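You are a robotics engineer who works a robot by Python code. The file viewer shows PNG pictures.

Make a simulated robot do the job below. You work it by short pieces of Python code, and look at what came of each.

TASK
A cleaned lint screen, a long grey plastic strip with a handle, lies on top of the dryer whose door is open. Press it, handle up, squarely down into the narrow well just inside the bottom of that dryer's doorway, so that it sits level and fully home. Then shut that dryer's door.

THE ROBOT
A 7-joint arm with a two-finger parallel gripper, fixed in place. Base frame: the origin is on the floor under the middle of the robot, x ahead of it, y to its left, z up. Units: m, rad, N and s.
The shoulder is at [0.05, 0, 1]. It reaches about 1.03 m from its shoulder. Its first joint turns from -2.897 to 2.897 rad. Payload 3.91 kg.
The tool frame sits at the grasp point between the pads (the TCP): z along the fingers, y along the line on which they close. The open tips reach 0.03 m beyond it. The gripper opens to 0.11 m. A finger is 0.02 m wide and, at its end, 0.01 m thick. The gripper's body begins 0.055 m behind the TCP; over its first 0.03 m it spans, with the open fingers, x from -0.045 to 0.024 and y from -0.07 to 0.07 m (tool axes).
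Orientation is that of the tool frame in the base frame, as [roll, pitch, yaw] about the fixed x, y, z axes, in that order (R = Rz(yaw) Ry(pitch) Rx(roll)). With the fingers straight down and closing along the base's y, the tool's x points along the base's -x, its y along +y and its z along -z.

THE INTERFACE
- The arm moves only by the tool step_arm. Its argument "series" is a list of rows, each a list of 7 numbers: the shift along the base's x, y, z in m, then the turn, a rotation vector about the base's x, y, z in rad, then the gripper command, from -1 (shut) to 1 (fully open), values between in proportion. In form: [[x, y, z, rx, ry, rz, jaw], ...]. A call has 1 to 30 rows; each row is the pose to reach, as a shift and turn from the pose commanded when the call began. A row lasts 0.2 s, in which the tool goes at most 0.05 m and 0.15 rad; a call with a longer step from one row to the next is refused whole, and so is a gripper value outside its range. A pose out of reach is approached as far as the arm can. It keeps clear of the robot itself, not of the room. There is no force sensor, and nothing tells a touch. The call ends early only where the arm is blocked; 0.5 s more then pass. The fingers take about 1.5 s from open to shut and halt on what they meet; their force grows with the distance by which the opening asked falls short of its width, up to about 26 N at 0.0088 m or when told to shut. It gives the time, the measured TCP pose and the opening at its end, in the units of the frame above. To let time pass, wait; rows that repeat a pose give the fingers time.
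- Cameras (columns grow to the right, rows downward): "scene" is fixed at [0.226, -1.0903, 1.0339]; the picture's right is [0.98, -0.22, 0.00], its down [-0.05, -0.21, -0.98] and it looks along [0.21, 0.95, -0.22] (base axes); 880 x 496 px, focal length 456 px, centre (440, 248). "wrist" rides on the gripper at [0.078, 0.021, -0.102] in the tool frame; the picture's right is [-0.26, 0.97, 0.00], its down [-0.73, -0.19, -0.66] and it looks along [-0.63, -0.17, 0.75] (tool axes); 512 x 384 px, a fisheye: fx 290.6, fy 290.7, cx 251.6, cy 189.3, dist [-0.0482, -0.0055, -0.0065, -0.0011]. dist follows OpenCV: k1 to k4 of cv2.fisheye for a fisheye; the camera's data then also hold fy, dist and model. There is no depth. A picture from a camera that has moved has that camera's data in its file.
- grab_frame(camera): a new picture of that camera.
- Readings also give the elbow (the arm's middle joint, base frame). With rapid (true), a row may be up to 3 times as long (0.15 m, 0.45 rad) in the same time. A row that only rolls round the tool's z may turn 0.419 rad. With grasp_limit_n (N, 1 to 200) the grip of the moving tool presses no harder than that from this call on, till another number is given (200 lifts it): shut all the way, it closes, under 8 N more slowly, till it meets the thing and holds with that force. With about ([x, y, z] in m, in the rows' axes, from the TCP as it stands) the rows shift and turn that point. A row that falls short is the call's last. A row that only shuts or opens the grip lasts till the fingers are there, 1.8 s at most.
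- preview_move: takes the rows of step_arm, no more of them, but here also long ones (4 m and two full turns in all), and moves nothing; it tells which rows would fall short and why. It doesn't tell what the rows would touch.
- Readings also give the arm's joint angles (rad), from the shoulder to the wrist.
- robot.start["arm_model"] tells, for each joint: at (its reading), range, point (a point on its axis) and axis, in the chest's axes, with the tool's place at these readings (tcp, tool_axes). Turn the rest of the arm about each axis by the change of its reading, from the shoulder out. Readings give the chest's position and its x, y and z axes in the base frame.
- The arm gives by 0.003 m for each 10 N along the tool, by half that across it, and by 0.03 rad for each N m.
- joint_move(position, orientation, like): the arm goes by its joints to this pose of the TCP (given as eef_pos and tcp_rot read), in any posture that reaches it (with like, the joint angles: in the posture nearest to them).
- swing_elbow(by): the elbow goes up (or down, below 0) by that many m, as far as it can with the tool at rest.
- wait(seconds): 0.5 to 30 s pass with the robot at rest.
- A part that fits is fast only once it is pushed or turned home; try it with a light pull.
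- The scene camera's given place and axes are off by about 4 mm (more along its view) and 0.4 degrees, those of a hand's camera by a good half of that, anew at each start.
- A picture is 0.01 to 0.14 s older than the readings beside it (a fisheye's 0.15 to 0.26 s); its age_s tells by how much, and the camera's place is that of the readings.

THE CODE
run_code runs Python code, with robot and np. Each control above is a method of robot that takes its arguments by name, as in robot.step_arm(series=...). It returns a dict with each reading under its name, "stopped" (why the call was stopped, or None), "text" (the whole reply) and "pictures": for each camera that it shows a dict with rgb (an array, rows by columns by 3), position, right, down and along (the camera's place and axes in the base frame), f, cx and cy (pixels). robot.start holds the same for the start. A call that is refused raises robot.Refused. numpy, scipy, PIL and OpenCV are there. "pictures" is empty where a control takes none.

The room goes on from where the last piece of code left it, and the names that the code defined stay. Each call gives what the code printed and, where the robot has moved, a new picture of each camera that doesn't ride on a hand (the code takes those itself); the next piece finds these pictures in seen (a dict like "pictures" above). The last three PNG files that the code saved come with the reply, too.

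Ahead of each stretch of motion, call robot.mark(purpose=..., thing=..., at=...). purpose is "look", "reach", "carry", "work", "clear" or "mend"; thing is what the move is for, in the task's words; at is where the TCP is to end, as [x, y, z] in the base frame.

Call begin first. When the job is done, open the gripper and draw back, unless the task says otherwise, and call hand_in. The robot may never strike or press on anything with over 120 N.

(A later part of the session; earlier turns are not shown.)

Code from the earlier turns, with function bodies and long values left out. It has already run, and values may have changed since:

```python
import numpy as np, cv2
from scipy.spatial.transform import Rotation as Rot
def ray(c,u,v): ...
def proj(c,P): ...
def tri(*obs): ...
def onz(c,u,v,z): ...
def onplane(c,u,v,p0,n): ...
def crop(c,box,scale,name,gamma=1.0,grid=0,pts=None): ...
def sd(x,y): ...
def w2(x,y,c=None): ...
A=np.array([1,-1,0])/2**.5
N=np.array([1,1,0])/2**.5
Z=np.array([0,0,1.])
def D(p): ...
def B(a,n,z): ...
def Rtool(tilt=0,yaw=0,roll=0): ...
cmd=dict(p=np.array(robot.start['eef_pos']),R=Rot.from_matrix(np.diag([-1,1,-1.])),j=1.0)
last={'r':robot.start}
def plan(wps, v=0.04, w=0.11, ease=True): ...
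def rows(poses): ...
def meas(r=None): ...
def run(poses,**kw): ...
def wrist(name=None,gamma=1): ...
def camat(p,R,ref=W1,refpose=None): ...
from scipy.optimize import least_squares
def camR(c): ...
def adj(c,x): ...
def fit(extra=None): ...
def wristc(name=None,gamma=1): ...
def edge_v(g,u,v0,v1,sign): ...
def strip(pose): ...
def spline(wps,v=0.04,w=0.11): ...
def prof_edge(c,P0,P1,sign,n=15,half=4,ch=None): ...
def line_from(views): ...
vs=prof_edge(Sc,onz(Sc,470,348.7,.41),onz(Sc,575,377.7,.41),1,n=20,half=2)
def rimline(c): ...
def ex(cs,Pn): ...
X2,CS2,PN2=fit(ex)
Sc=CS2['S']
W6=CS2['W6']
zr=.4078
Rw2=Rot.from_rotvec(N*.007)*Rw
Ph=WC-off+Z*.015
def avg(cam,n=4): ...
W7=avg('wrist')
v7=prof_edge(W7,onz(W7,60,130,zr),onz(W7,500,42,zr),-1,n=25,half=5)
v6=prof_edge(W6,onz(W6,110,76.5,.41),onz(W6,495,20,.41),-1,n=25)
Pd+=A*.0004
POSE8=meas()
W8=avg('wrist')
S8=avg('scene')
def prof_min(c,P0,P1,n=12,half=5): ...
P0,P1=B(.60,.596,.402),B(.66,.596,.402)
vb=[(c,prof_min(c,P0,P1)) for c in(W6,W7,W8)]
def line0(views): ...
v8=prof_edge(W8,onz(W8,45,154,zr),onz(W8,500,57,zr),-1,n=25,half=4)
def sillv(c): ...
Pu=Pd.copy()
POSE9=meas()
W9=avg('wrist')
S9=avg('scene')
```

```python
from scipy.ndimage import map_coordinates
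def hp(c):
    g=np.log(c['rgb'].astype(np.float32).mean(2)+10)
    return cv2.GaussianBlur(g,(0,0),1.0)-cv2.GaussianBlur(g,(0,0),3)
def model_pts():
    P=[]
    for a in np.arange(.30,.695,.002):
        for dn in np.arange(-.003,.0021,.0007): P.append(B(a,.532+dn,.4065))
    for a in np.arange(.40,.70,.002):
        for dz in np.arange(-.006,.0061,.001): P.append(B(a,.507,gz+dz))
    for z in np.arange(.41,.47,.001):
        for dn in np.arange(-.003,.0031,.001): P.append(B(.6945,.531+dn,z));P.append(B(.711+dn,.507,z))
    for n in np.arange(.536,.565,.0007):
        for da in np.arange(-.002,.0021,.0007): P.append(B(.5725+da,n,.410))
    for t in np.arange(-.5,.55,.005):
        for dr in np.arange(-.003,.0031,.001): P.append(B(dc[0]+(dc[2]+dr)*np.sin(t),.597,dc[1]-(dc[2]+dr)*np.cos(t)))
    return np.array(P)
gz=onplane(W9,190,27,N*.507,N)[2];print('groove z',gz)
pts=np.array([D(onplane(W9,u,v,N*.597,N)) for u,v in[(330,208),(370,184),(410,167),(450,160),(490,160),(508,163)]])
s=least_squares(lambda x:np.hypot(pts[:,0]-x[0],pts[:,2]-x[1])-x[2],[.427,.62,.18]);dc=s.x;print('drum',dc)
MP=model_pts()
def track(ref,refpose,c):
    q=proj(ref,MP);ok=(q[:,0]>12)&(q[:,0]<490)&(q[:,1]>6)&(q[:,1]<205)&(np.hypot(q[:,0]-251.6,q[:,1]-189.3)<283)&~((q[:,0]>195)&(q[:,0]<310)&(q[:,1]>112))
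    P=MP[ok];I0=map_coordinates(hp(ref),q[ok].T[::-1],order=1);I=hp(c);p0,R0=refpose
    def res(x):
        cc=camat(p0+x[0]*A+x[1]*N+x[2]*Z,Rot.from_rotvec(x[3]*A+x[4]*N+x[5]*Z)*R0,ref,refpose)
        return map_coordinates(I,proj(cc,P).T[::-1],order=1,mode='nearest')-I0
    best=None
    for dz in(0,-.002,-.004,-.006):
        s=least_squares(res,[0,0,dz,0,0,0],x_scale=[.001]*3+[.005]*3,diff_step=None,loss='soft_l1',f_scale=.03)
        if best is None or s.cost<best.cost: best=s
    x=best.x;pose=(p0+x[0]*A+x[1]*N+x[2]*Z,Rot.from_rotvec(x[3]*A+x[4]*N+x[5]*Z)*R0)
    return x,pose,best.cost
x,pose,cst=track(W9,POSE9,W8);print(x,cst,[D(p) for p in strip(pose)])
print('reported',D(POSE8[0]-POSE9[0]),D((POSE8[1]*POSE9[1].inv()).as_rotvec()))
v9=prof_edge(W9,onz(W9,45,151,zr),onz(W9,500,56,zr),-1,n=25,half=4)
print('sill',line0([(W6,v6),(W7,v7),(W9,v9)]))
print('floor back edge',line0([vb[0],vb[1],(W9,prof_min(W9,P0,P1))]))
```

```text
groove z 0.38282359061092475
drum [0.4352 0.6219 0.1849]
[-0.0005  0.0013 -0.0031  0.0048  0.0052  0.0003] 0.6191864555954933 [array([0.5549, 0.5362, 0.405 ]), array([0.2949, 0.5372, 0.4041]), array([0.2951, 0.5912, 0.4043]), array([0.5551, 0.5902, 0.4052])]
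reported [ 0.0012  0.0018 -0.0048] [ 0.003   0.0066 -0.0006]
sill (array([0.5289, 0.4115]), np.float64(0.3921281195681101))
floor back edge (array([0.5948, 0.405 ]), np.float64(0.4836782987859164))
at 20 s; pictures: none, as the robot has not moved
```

```python
LOG=[]
def step_z(z,v=0.004,dn=0.0):
    P=cmd['p'].copy();P[2]=z;P=P+N*dn
    n=max(1,int(np.ceil(abs(z-cmd['p'][2])/v)))
    r=run([(cmd['p']+(P-cmd['p'])*(i+1)/n,cmd['R'],cmd['j']) for i in range(n)])
    c=avg('wrist');x,pose,cst=track(W9,POSE9,c);st=[D(p) for p in strip(pose)]
    print('  cmd',z,'track',x,round(cst,2),'strip R',st[0],'L',st[1],'rim',rimline(c))
    LOG.append((z,meas(),c,pose));return c
robot.mark(purpose='work',thing='press lint screen home',at=[float(cmd['p'][0]),float(cmd['p'][1]),0.443])
c=step_z(0.4425,dn=.0005)
c=step_z(0.431)
crop(c,(0,0,512,256),3,'a.png',grid=10,gamma=.65)
S10=avg('scene');crop(S10,(450,315,580,395),11,'b.png',grid=5,gamma=.6)
```

```text
t 21.0 stopped None D [0.5446 0.5515 0.442 ] err [-0.0006 -0.001  -0.0005] rot err [ 0.003  -0.0042 -0.0024] w 0.0112 q [0.199, 1.628, 0.271, 0.932, 0.07, 0.389, -1.087] elbow [0.3748 0.2761 0.9358]
  cmd 0.4425 track [ 0.      0.0001  0.     -0.0014  0.0008 -0.0003] 0.09 strip R [0.5556 0.5347 0.4083] L [0.2956 0.5358 0.4062] rim [86.43 79.49 73.9  70.16 68.36 69.24]
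t 22.0 stopped None D [0.5473 0.5513 0.4426] err [ 0.0021 -0.0012  0.0116] rot err [ 0.003  -0.0004 -0.001 ] w 0.0111 q [0.201, 1.635, 0.274, 0.918, 0.068, 0.4, -1.089] elbow [0.3767 0.2729 0.9333]
  cmd 0.431 track [ 0.      0.0013 -0.0033  0.0047  0.0053  0.0004] 0.6 strip R [0.5554 0.5362 0.4048] L [0.2954 0.5372 0.4039] rim [86.49 79.52 74.02 70.22 68.41 69.41]
at 22 s; pictures: scene, a.png, b.png
```

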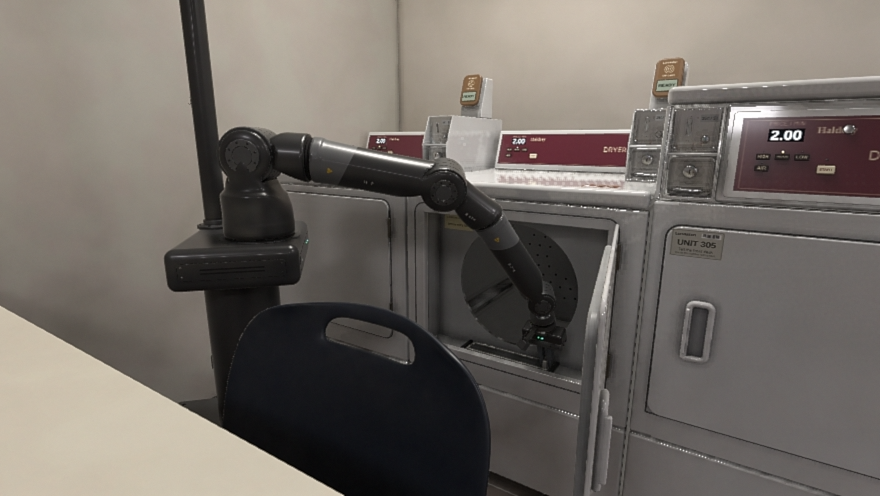

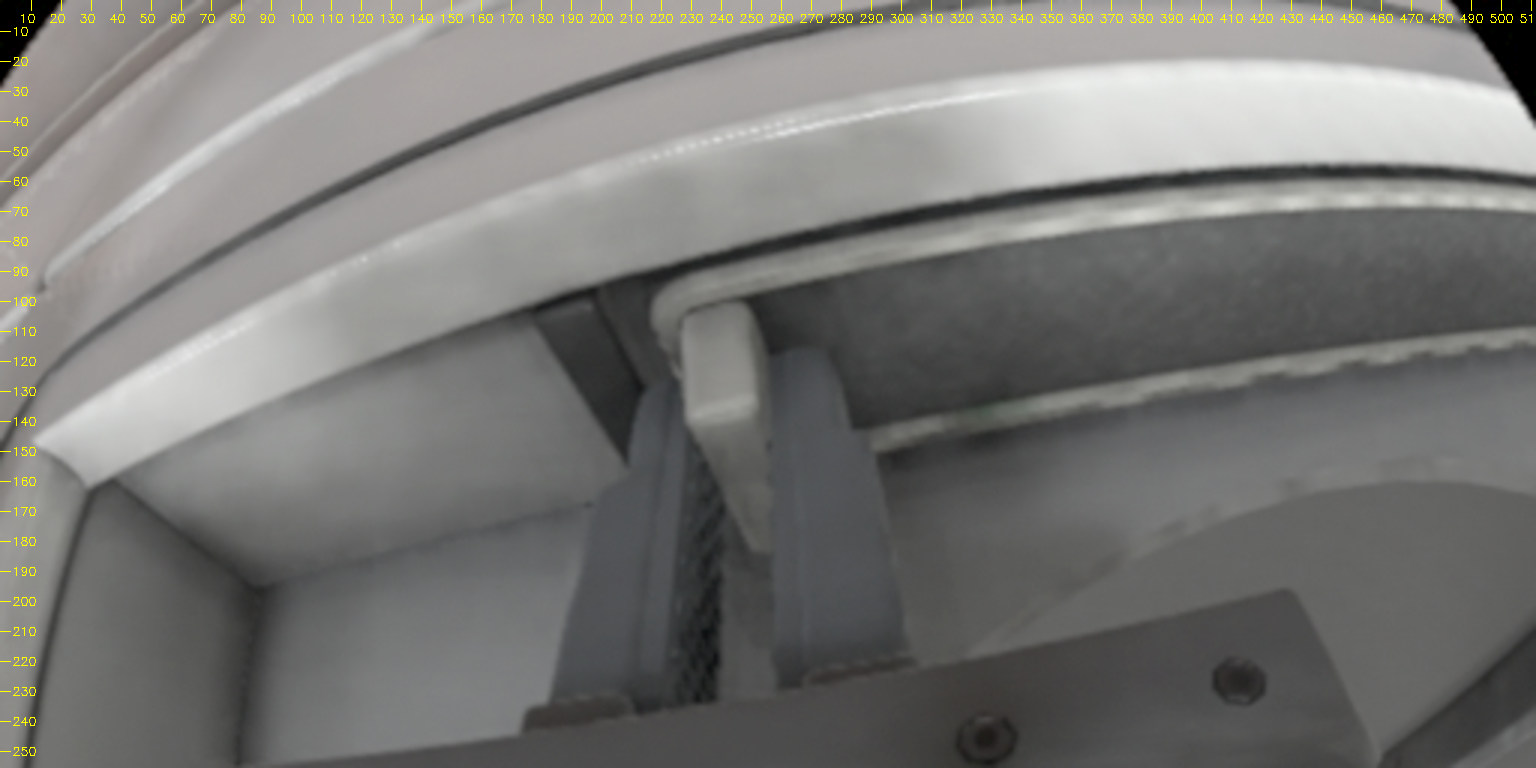

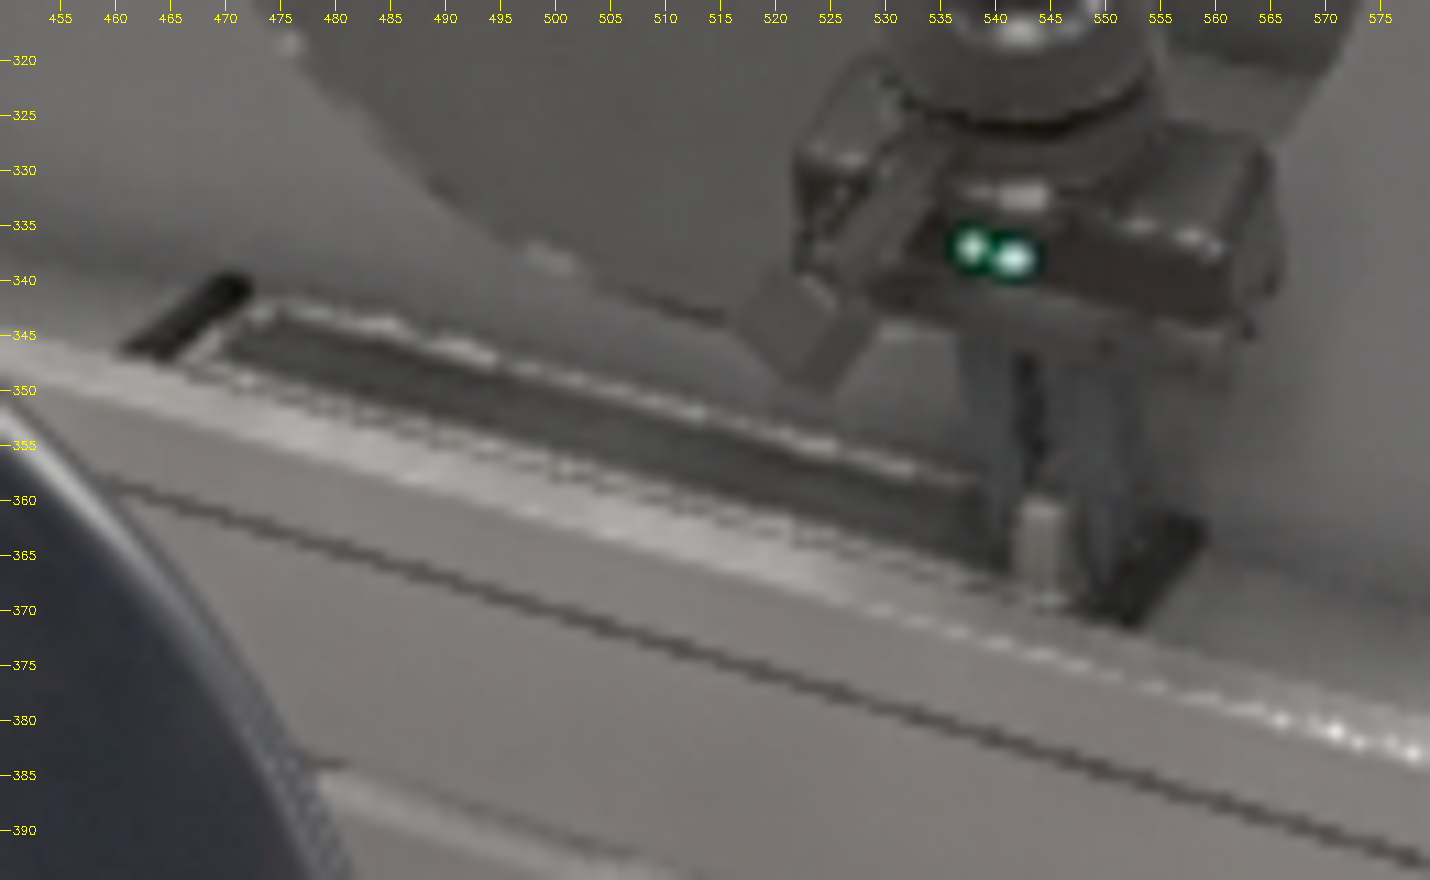

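```python
P=cmd['p'].copy()
def atz(z,dn=0,da=0): q=P.copy();q[2]=z;return q+N*dn+A*da
robot.mark(purpose='clear',thing='lint screen',at=[float(x) for x in B(0.545,0.51,0.57)])
run([(atz(.436),Rw2,-1),(atz(.4405),Rw2,-1),(atz(.442),Rw2,-1),(atz(.442),Rw2,-.45),(atz(.442),Rw2,-.45)])
print(last['r']['gripper_width'])
if last['r']['gripper_width']>0.016:
    r=run(spline([(atz(.475,-.004),Rw2,-.45),(atz(.52,-.018),Rw2,-.45),(B(0.545,0.51,0.57),Rw2,-.45)],v=0.028))
POSE11=meas()
W11=avg('wrist');S11=avg('scene')
crop(W11,(0,0,512,256),3,'a.png',grid=10,gamma=.65)
crop(S11,(450,315,580,395),11,'b.png',grid=5,gamma=.6)
```

```text
t 23.8 stopped None D [0.5384 0.5524 0.4429] err [-0.0068 -0.0001  0.0009] rot err [-0.001   0.0176  0.0006] w 0.0268 q [0.202, 1.628, 0.279, 0.939, 0.07, 0.401, -1.087] elbow [0.3772 0.2738 0.9351]
0.0268
t 25.6 stopped None D [0.5453 0.5094 0.5689] err [ 0.0003 -0.0006 -0.0011] rot err [ 0.002  -0.0023  0.0013] w 0.03 q [0.304, 1.295, 0.291, 1.34, 0.056, 0.33, -1.086] elbow [0.3951 0.2367 1.0775]
at 26 s; pictures: scene, a.png, b.png
```

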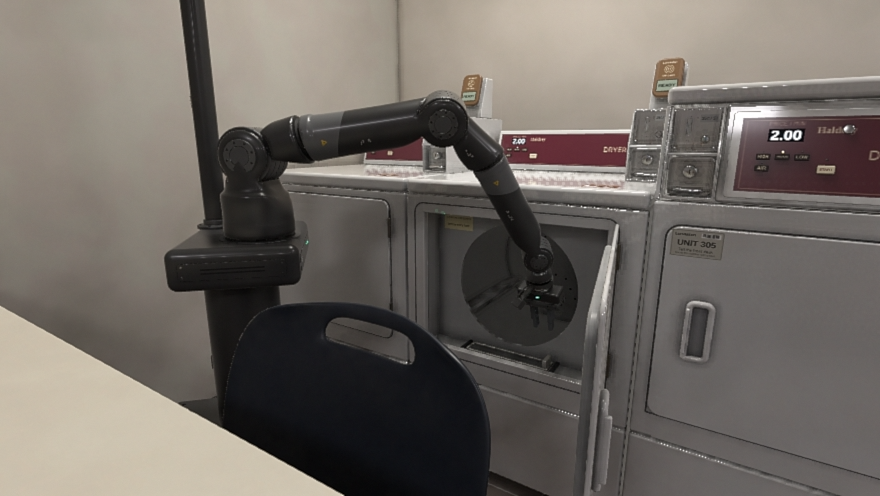

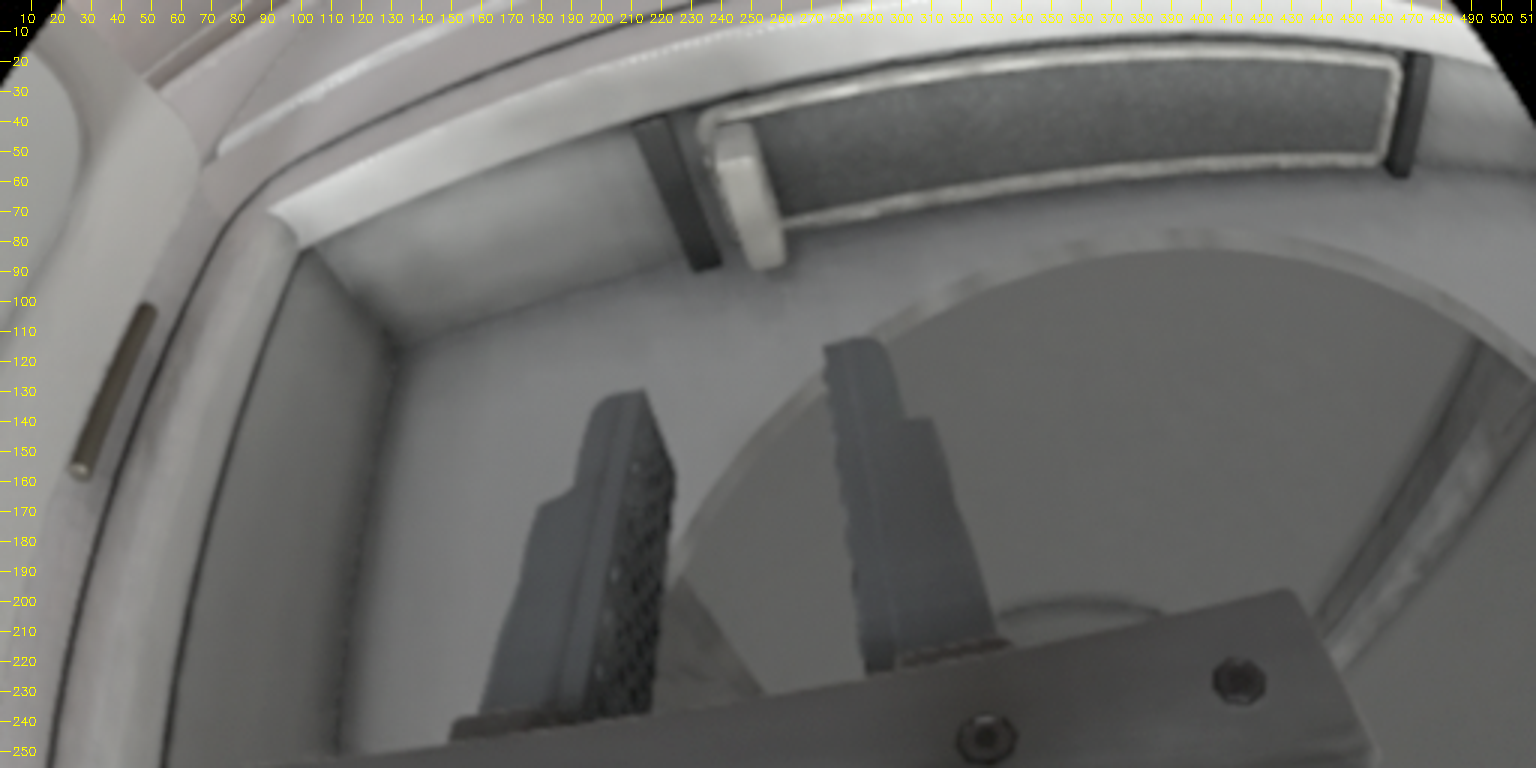

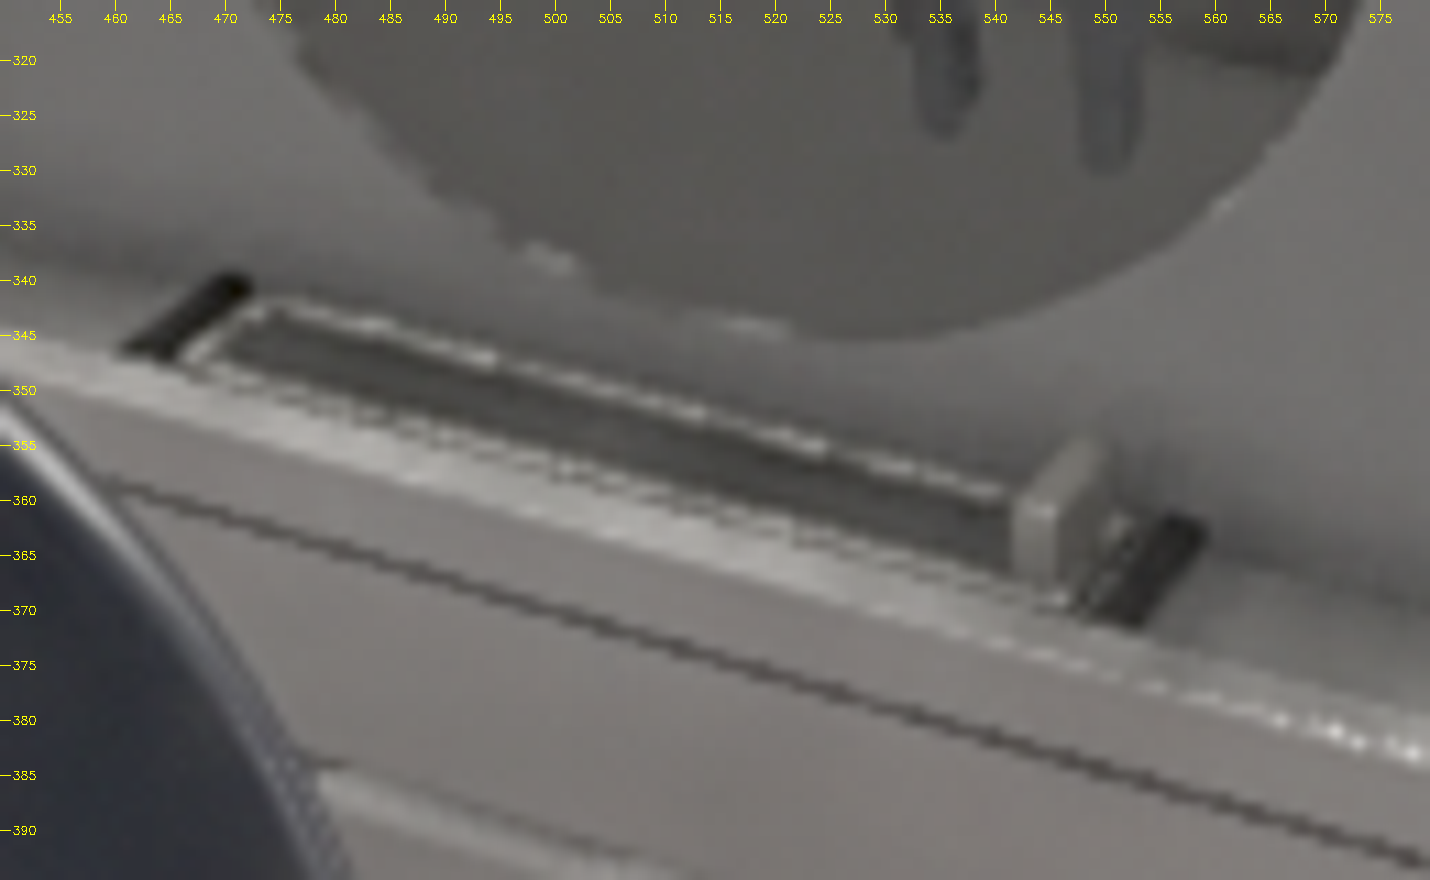

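```python
crop(W11,(200,15,290,100),12,'a.png',grid=5,gamma=.6)
crop(W11,(420,0,500,70),14,'b.png',grid=5,gamma=.6)
def prof_max(c,P0,P1,n=12,half=3):
    cc=dict(c);cc['rgb']=255-c['rgb'];return prof_min(cc,P0,P1,n,half)
zrim=.4105
for nm,n0 in(('front',.5385),('back',.5885)):
    w=prof_max(W11,B(.31,n0,zrim),B(.52,n0,zrim),8);s_=prof_max(S11,B(.31,n0,zrim),B(.52,n0,zrim),8,half=1.25)
    print(nm,'wrist',np.array([D(onz(W11,u,v,zrim))[1] for u,v in w]),'scene',np.array([D(onz(S11,u,v,zrim))[1] for u,v in s_]))
    print('  left half',line0([(W11,w[:4]),(S11,s_[:4])]),'right half',line0([(W11,w[4:]),(S11,s_[4:])]))
v11=prof_edge(W11,onz(W11,110,78,.41),onz(W11,490,20,.41),-1,n=25,half=3)
print('sill',line0([(W11,v11),(S11,vs)]))
```

```text
front wrist [0.5367 0.5365 0.5366 0.5367 0.537  0.5368 0.5366 0.5366] scene [0.5306 0.5307 0.5308 0.5309 0.5309 0.531  0.5311 0.5312]
  left half (array([0.5395, 0.4058]), np.float64(0.03934701696002546)) right half (array([0.5394, 0.406 ]), np.float64(0.09902253230373227))
back wrist [0.5857 0.5855 0.5849 0.5857 0.5851 0.5848 0.5849 0.5849] scene [0.5801 0.5818 0.5802 0.5803 0.5804 0.5805 0.5806 0.5807]
  left half (array([0.5891, 0.4061]), np.float64(0.14632677873066793)) right half (array([0.588 , 0.4066]), np.float64(0.04531252556986703))
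sill (array([0.5301, 0.4071]), np.float64(0.13839609069877276))
at 26 s; pictures: a.png, b.png
```

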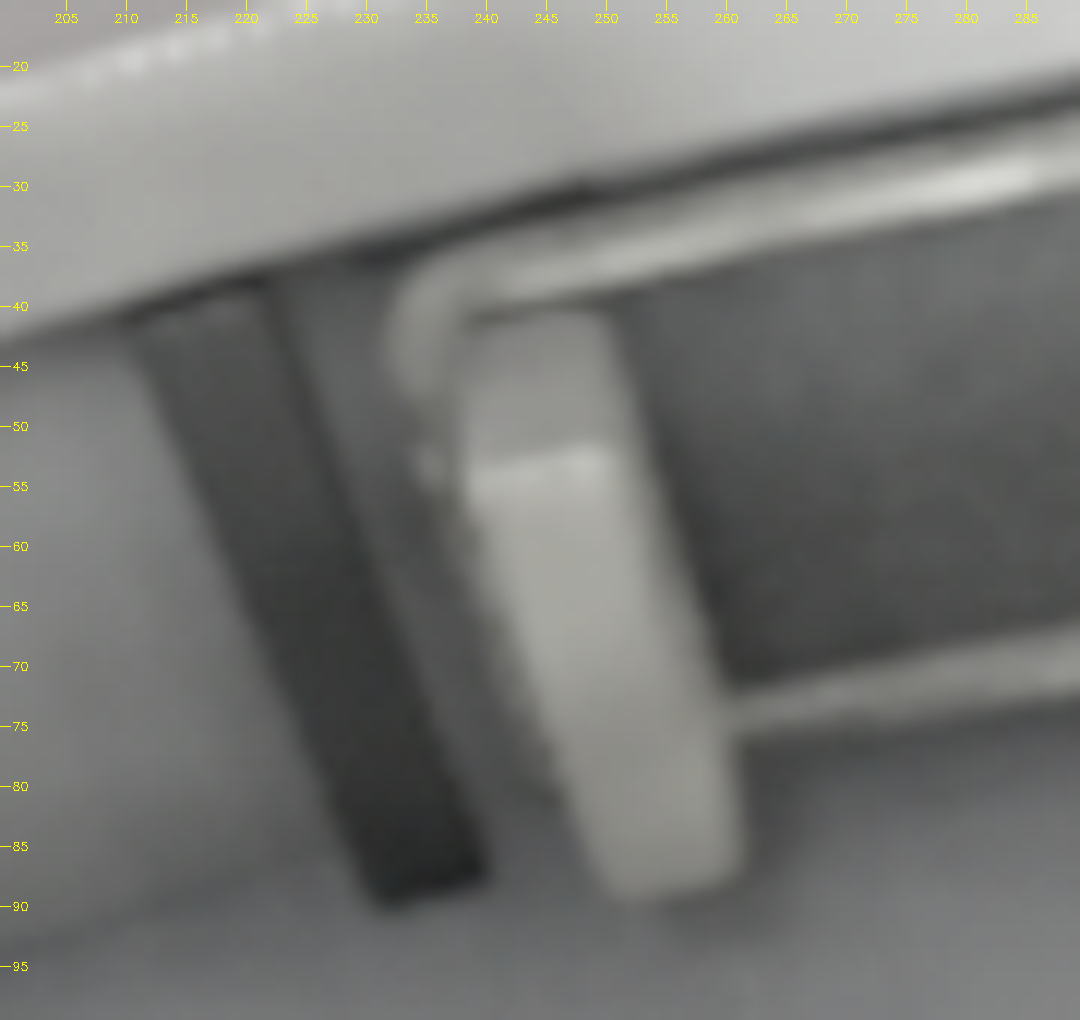

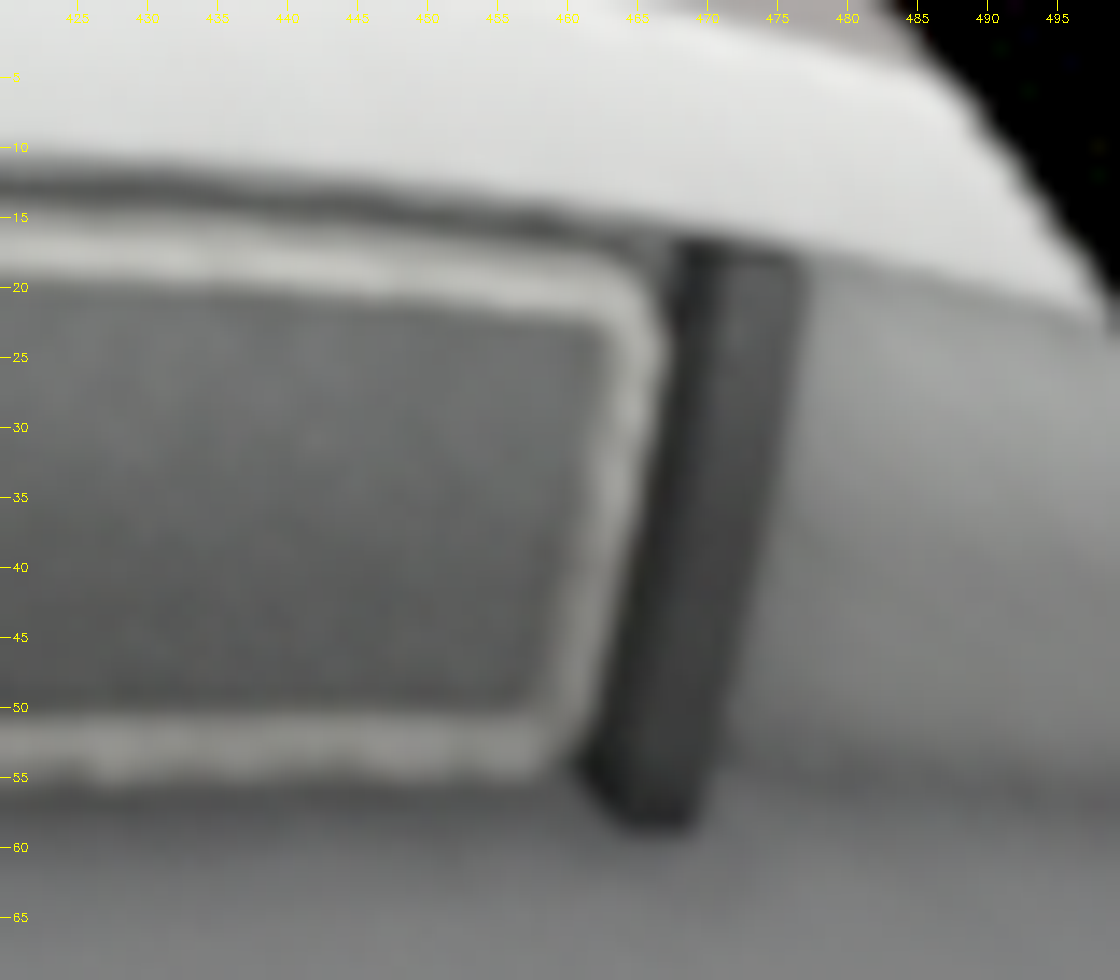

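```python
pt,e=tri((W11,235,89),(S11,556.8,361.3));print('R rib back top',D(pt),e)
pt,e=tri((W11,466.5,58.8),(S11,470.5,339.3));print('L rib back top',D(pt),e)
t=D(onz(W11,464,58.7,pt[2]));print('rib foot',D(onplane(W11,460.5,54.3,N*t[1],N)),D(onplane(W11,460.5,54.3,A*t[0],A)),'top',t)
W0c,W1c=CS2['W0'],CS2['W1']
p,e=tri((W11,26.5,156),(W1c,154.5,49));print('lower hinge top',D(p),e)
p,e=tri((W11,48.5,102),(W1c,159,42.3));print('lower hinge bottom',D(p),e)
p,e=tri((W0c,349,181),(W1c,104,113.5),(Sc,616.5,224));print('door top hinge side',D(p),e)
crop(W0c,(60,30,380,200),5,'a.png',grid=10,gamma=.8)
crop(S11,(560,210,650,496),5,'b.png',grid=10,gamma=.7)
crop(W0c,(0,0,190,90),7,'c.png',grid=10,gamma=.6)
for z in(.84,.845): print(z,[D(onz(W0c,u,v,z)) for u,v in[(87,104),(150,120.5),(250,147),(340,179)]],[D(onz(W1c,u,v,z)) for u,v in[(20,9),(60,63),(98,110)]])
```

```text
R rib back top [0.5668 0.595  0.4102] [0.0005, 0.0005]
L rib back top [0.2813 0.5959 0.4087] [0.0007, 0.0007]
rib foot [0.2847 0.5963 0.3999] [0.285  0.596  0.4002] top [0.285  0.5963 0.4087]
lower hinge top [0.7152 0.4935 0.5197] [0.0003, 0.0003]
lower hinge bottom [0.7197 0.4953 0.4565] [0.0006, 0.0006]
door top hinge side [0.7191 0.4745 0.8453] [0.0032, 0.0027, 0.0014]
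0.84 [array([ 0.8183, -0.0712,  0.84  ]), array([0.796 , 0.0632, 0.84  ]), array([0.7581, 0.2526, 0.84  ]), array([0.7288, 0.4537, 0.84  ])] [array([0.7738, 0.2148, 0.84  ]), array([0.7464, 0.3574, 0.84  ]), array([0.7284, 0.4683, 0.84  ])]
0.845 [array([ 0.8148, -0.0693,  0.845 ]), array([0.7928, 0.0637, 0.845 ]), array([0.7553, 0.251 , 0.845 ]), array([0.7263, 0.4499, 0.845 ])] [array([0.7695, 0.2161, 0.845 ]), array([0.7424, 0.3567, 0.845 ]), array([0.7246, 0.4662, 0.845 ])]
at 26 s; pictures: a.png, b.png, c.png
```

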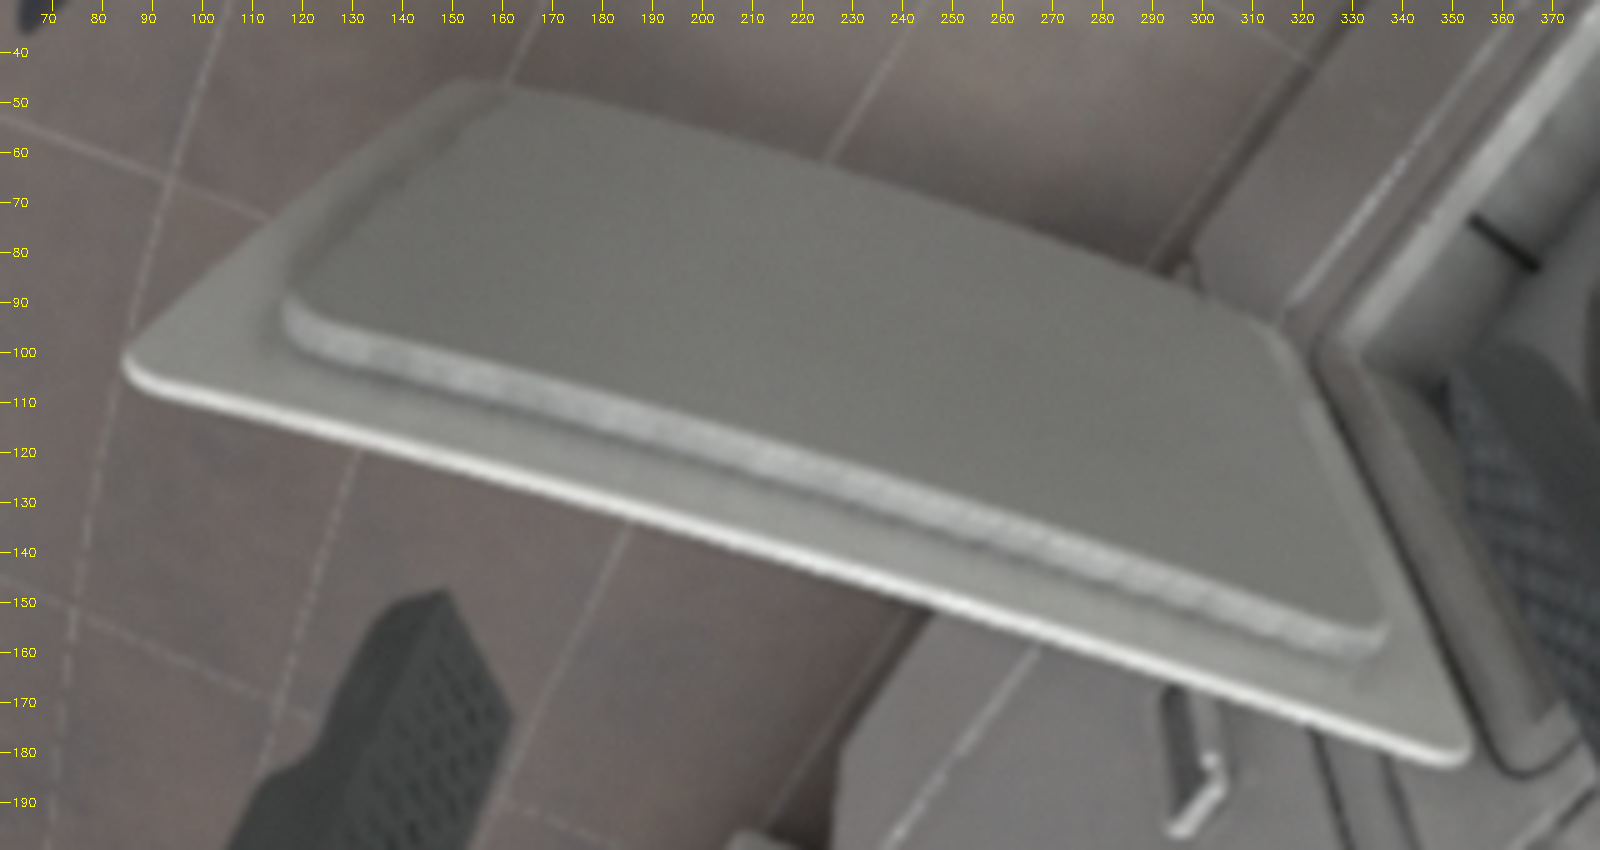

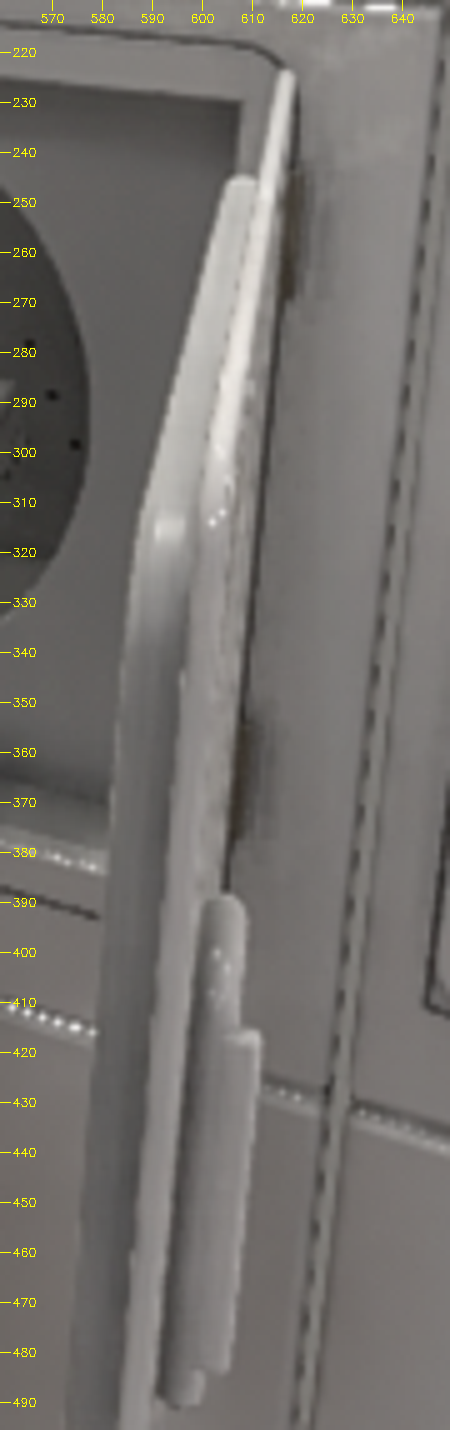

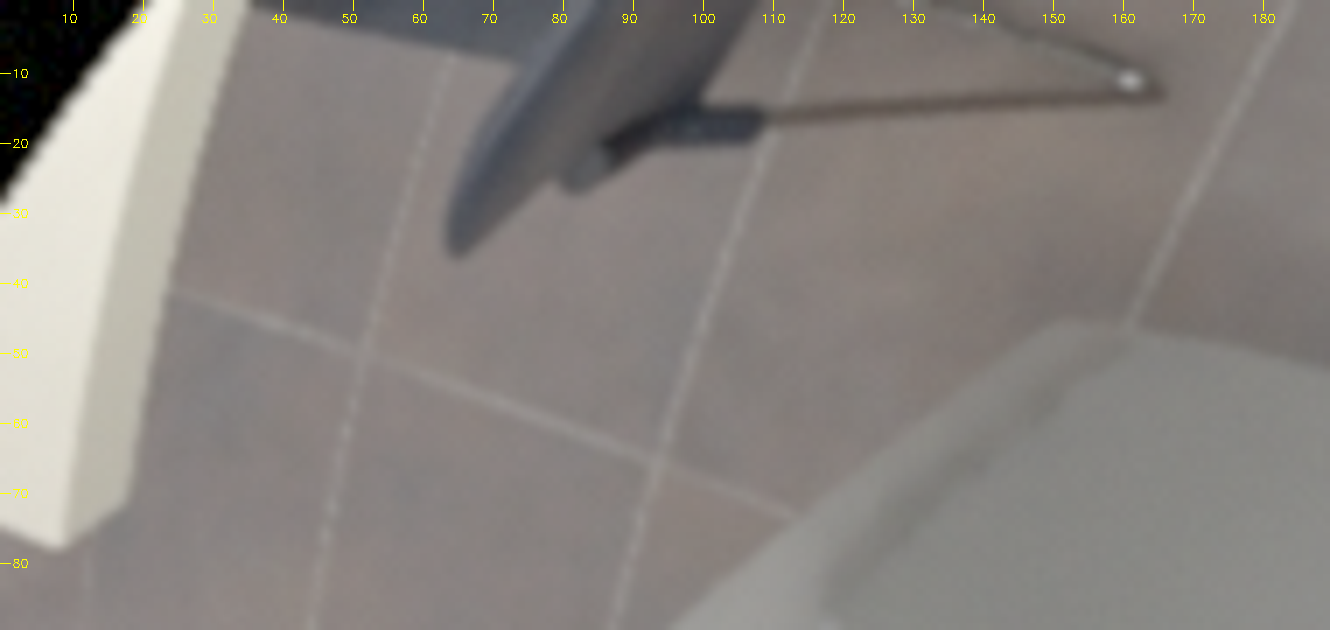

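```python
for q in [(455,357),(470,378),(483,405)]:
    p,e=tri((W0c,65,36),(Sc,*q));print('chair',p,D(p),e,np.hypot(*(D(p)[:2]-[.717,.495])))
p=onz(W0c,165,13,0);print('chair foot',p,np.hypot(*(D(p)[:2]-[.717,.495])))
HG=np.array([.717,.495]);RAD=.42;ZT=.843
FP=np.array([[x,y*(.0105 if z>.006 else .0155),z] for x in(-.01,.01) for y in(-1,1) for z in np.arange(-.05,.0301,.002)])
def doorpose(phi,gap=0.0):
    f=np.radians(phi);u=-np.cos(f)*A-np.sin(f)*N;d=np.cos(f)*N-np.sin(f)*A
    R=Rtool(np.interp(phi,[0,15,35,60,100],[40,33,20,9,3]),np.interp(phi,[0,60,100],[0,10,10]))
    tipc=B(HG[0],HG[1],.795)+u*RAD;P=tipc-R.apply([0,0,.03])
    pts=P+R.apply(FP);pts=pts[pts[:,2]<ZT]
    s=((pts-tipc)@d).max()
    return P-d*(s+.003+gap),R
Ps,Rs_=doorpose(100,.022);print(D(Ps))
for ph in(100,80,60,40,20,0): 
    P_,R_=doorpose(ph);w=P_-R_.apply([0,0,.205]);print(ph,D(P_),P_,'wrist dist',np.linalg.norm(w-[.05,0,1]))
go=spline([(B(.555,.425,.665),Rtool(19,0),-.7),(B(.61,.29,.84),Rtool(13,4),-1),(B(.71,.16,.93),Rtool(7,8),-1),(Ps+Z*.085-A*.012,Rs_,-1),(Ps,Rs_,-1)],v=.042)
print(np.array([D(p[0]) for p in go]).round(3))
print(robot.preview_move(series=rows(go))['text'])
print(robot.preview_move(series=rows([go[5],go[10],go[-1]]+[(*doorpose(ph),-1) for ph in range(100,-1,-10)]))['text'])
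```

```text
chair [ 0.3607 -0.6366  0.7974] [ 0.7052 -0.1951  0.7974] [0.0163, 0.0163] 0.6901853047302827
chair [ 0.3662 -0.6519  0.7788] [ 0.7199 -0.202   0.7788] [0.0087, 0.0087] 0.6970137643028592
chair [ 0.3695 -0.6701  0.756 ] [ 0.7351 -0.2125  0.756 ] [0.0027, 0.0027] 0.7077627208422438
chair foot [ 0.4372 -0.6732  0.    ] 0.6653845682340445
[0.8301 0.0869 0.825 ]
100 [0.8084 0.083  0.825 ] [ 0.6304 -0.5129  0.825 ] wrist dist 0.7763877766650992
80 [0.6643 0.0748 0.8248] [ 0.5227 -0.4169  0.8248] wrist dist 0.6336277924027127
60 [0.5239 0.1173 0.8246] [ 0.4534 -0.2875  0.8246] wrist dist 0.4974467109493908
40 [0.4071 0.2031 0.8236] [ 0.4315 -0.1442  0.8236] wrist dist 0.39385537872708776
20 [0.3281 0.323  0.821 ] [ 0.4604 -0.0036  0.821 ] wrist dist 0.3519027596589708
0 [0.297  0.4651 0.818 ] [0.5389 0.1188 0.818 ] wrist dist 0.39729544706658343
[[0.546 0.494 0.587]
 [0.549 0.466 0.617]
 [0.553 0.439 0.648]
 [0.558 0.413 0.68 ]
 [0.565 0.388 0.713]
 [0.574 0.364 0.746]
 [0.584 0.34  0.779]
 [0.596 0.316 0.81 ]
 [0.61  0.29  0.84 ]
 [0.625 0.263 0.867]
 [0.644 0.234 0.891]
 [0.666 0.204 0.91 ]
 [0.693 0.176 0.924]
 [0.723 0.149 0.933]
 [0.757 0.124 0.936]
 [0.791 0.102 0.93 ]
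 [0.82  0.086 0.907]
 [0.83  0.084 0.866]
 [0.83  0.086 0.837]
 [0.83  0.087 0.825]]
every row is in reach
every row is in reach
at 26 s; pictures: scene
```

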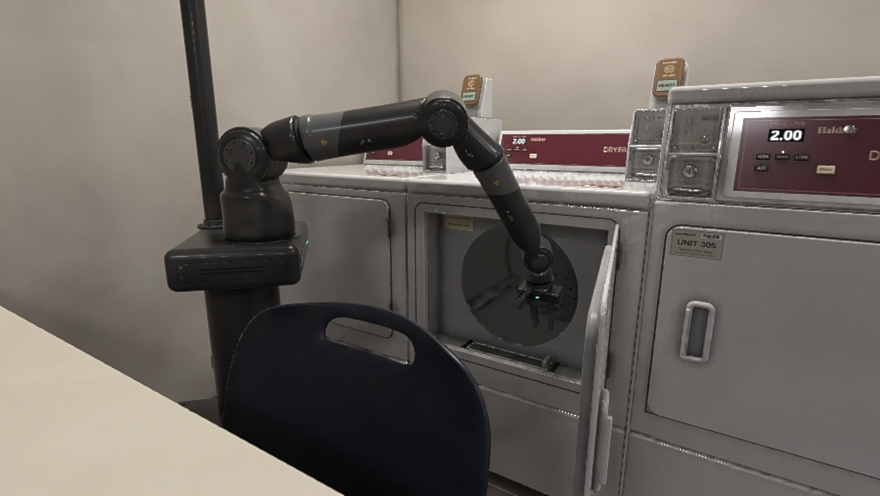

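```python
robot.mark(purpose='reach',thing='dryer door',at=[float(x) for x in Ps])
r=run(go)
W12=avg('wrist');S12=avg('scene')
crop(W12,(0,0,512,384),2,'a.png',grid=20,gamma=.8)
```

```text
t 30.0 stopped None D [0.8314 0.0877 0.8243] err [ 0.0013  0.0008 -0.0007] rot err [ 0.0017 -0.0003 -0.0014] w 0.0001 q [0.806, 1.204, 0.216, 0.691, -0.157, 1.262, -1.637] elbow [0.4426 0.0353 1.1129]
at 30 s; pictures: scene, a.png
```

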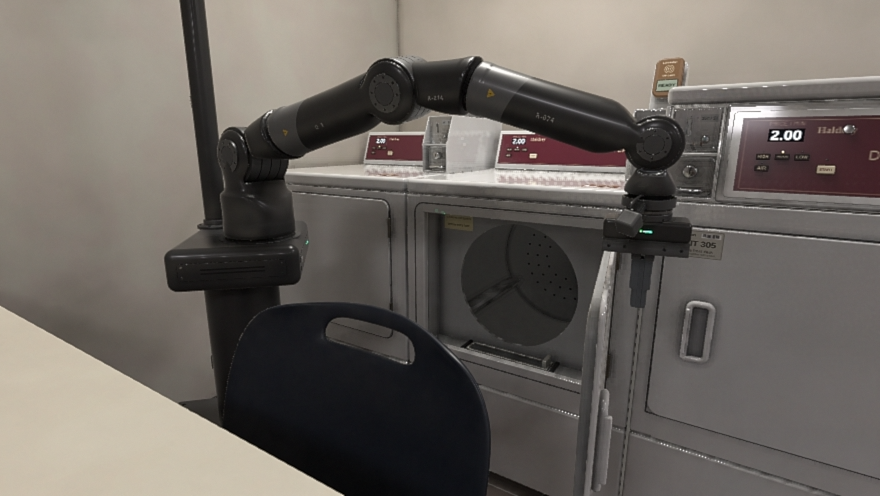

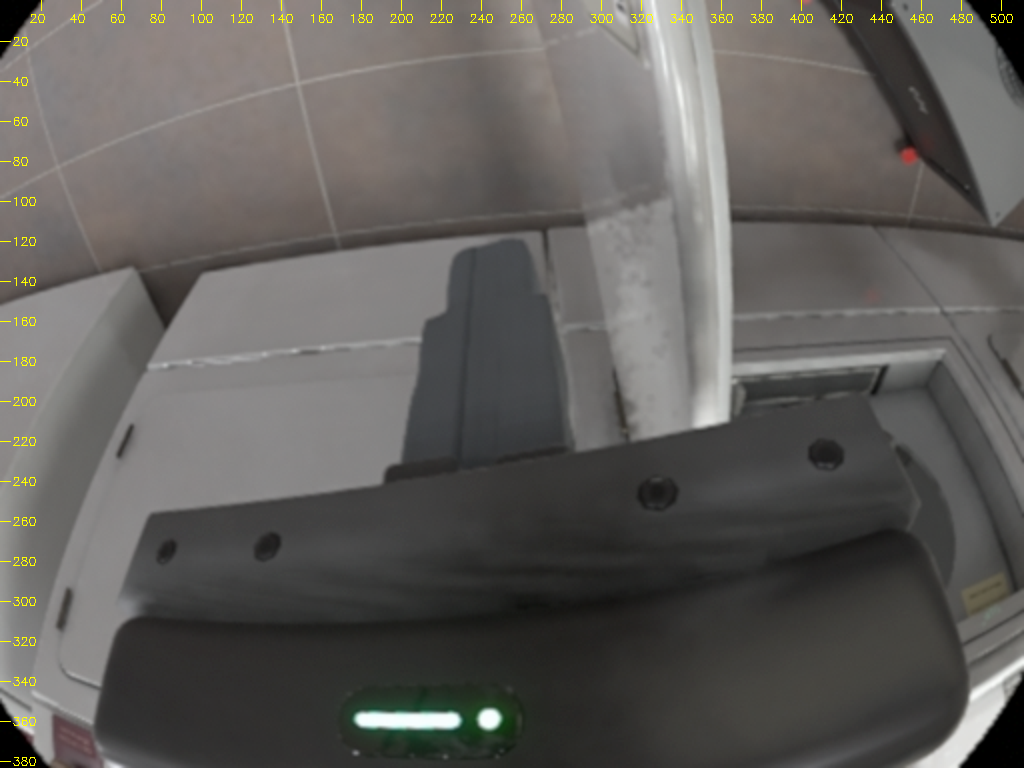

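```python
for z in(0.1,.25,.38):
    print(z,[(onz(W12,u,v,z).round(2),round(np.hypot(*(D(onz(W12,u,v,z))[:2]-HG)),2)) for u,v in[(497,113),(447,3),(470,60)]])
ok=all(np.hypot(*(D(onz(W12,u,v,.38))[:2]-HG))>.60 for u,v in[(497,113),(447,3),(470,60)])
print(ok)
if ok:
    robot.mark(purpose='work',thing='shut dryer door',at=[float(x) for x in doorpose(0)[0]])
    ps=plan([(*doorpose(100,.004),-1)],v=.012,ease=False)
    phis=[99,97,94]+list(np.arange(90,13,-4.0))+[10.5,7.8,5.8,4.5]
    ps+=[(*doorpose(ph),-1) for ph in phis]
    print(len(ps))
    r=run(ps)
    POSE13=meas()
    W13=avg('wrist');S13=avg('scene')
    crop(W13,(0,0,512,384),3,'a.png',grid=20,gamma=.8)
```

```text
0.1 [(array([0.14, 0.47, 0.1 ]), np.float64(0.95)), (array([ 0.15, -0.11,  0.1 ]), np.float64(0.71)), (array([0.18, 0.13, 0.1 ]), np.float64(0.74))]
0.25 [(array([0.22, 0.28, 0.25]), np.float64(0.77)), (array([ 0.23, -0.2 ,  0.25]), np.float64(0.63)), (array([0.25, 0.  , 0.25]), np.float64(0.62))]
0.38 [(array([0.29, 0.12, 0.38]), np.float64(0.63)), (array([ 0.29, -0.27,  0.38]), np.float64(0.57)), (array([ 0.32, -0.11,  0.38]), np.float64(0.54))]
False
at 30 s; pictures: none, as the robot has not moved
```

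```python
crop(S12,(150,340,300,450),9,'a.png',grid=10,gamma=.6)
crop(W12,(390,0,512,130),9,'b.png',grid=10,gamma=.7)
for z in(.25,.28,.31,.34,.38):
    print(z,'wrist corner',onz(W12,497,113,z).round(3),'wrist edge',onz(W12,447,3,z).round(3),onz(W12,470,60,z).round(3),'scene far edge',onz(S12,180,402,z).round(3),onz(S12,216,398,z).round(3))
```

```text
0.25 wrist corner [0.222 0.283 0.25 ] wrist edge [ 0.226 -0.197  0.25 ] [0.254 0.003 0.25 ] scene far edge [-0.278  0.311  0.25 ] [-0.176  0.311  0.25 ]
0.28 wrist corner [0.238 0.244 0.28 ] wrist edge [ 0.242 -0.214  0.28 ] [ 0.269 -0.023  0.28 ] scene far edge [-0.259  0.258  0.28 ] [-0.16   0.258  0.28 ]
0.31 wrist corner [0.254 0.206 0.31 ] wrist edge [ 0.257 -0.231  0.31 ] [ 0.284 -0.049  0.31 ] scene far edge [-0.239  0.204  0.31 ] [-0.145  0.204  0.31 ]
0.34 wrist corner [0.27  0.167 0.34 ] wrist edge [ 0.273 -0.248  0.34 ] [ 0.298 -0.075  0.34 ] scene far edge [-0.22   0.151  0.34 ] [-0.129  0.151  0.34 ]
0.38 wrist corner [0.292 0.116 0.38 ] wrist edge [ 0.295 -0.271  0.38 ] [ 0.318 -0.11   0.38 ] scene far edge [-0.194  0.079  0.38 ] [-0.109  0.079  0.38 ]
at 30 s; pictures: a.png, b.png
```

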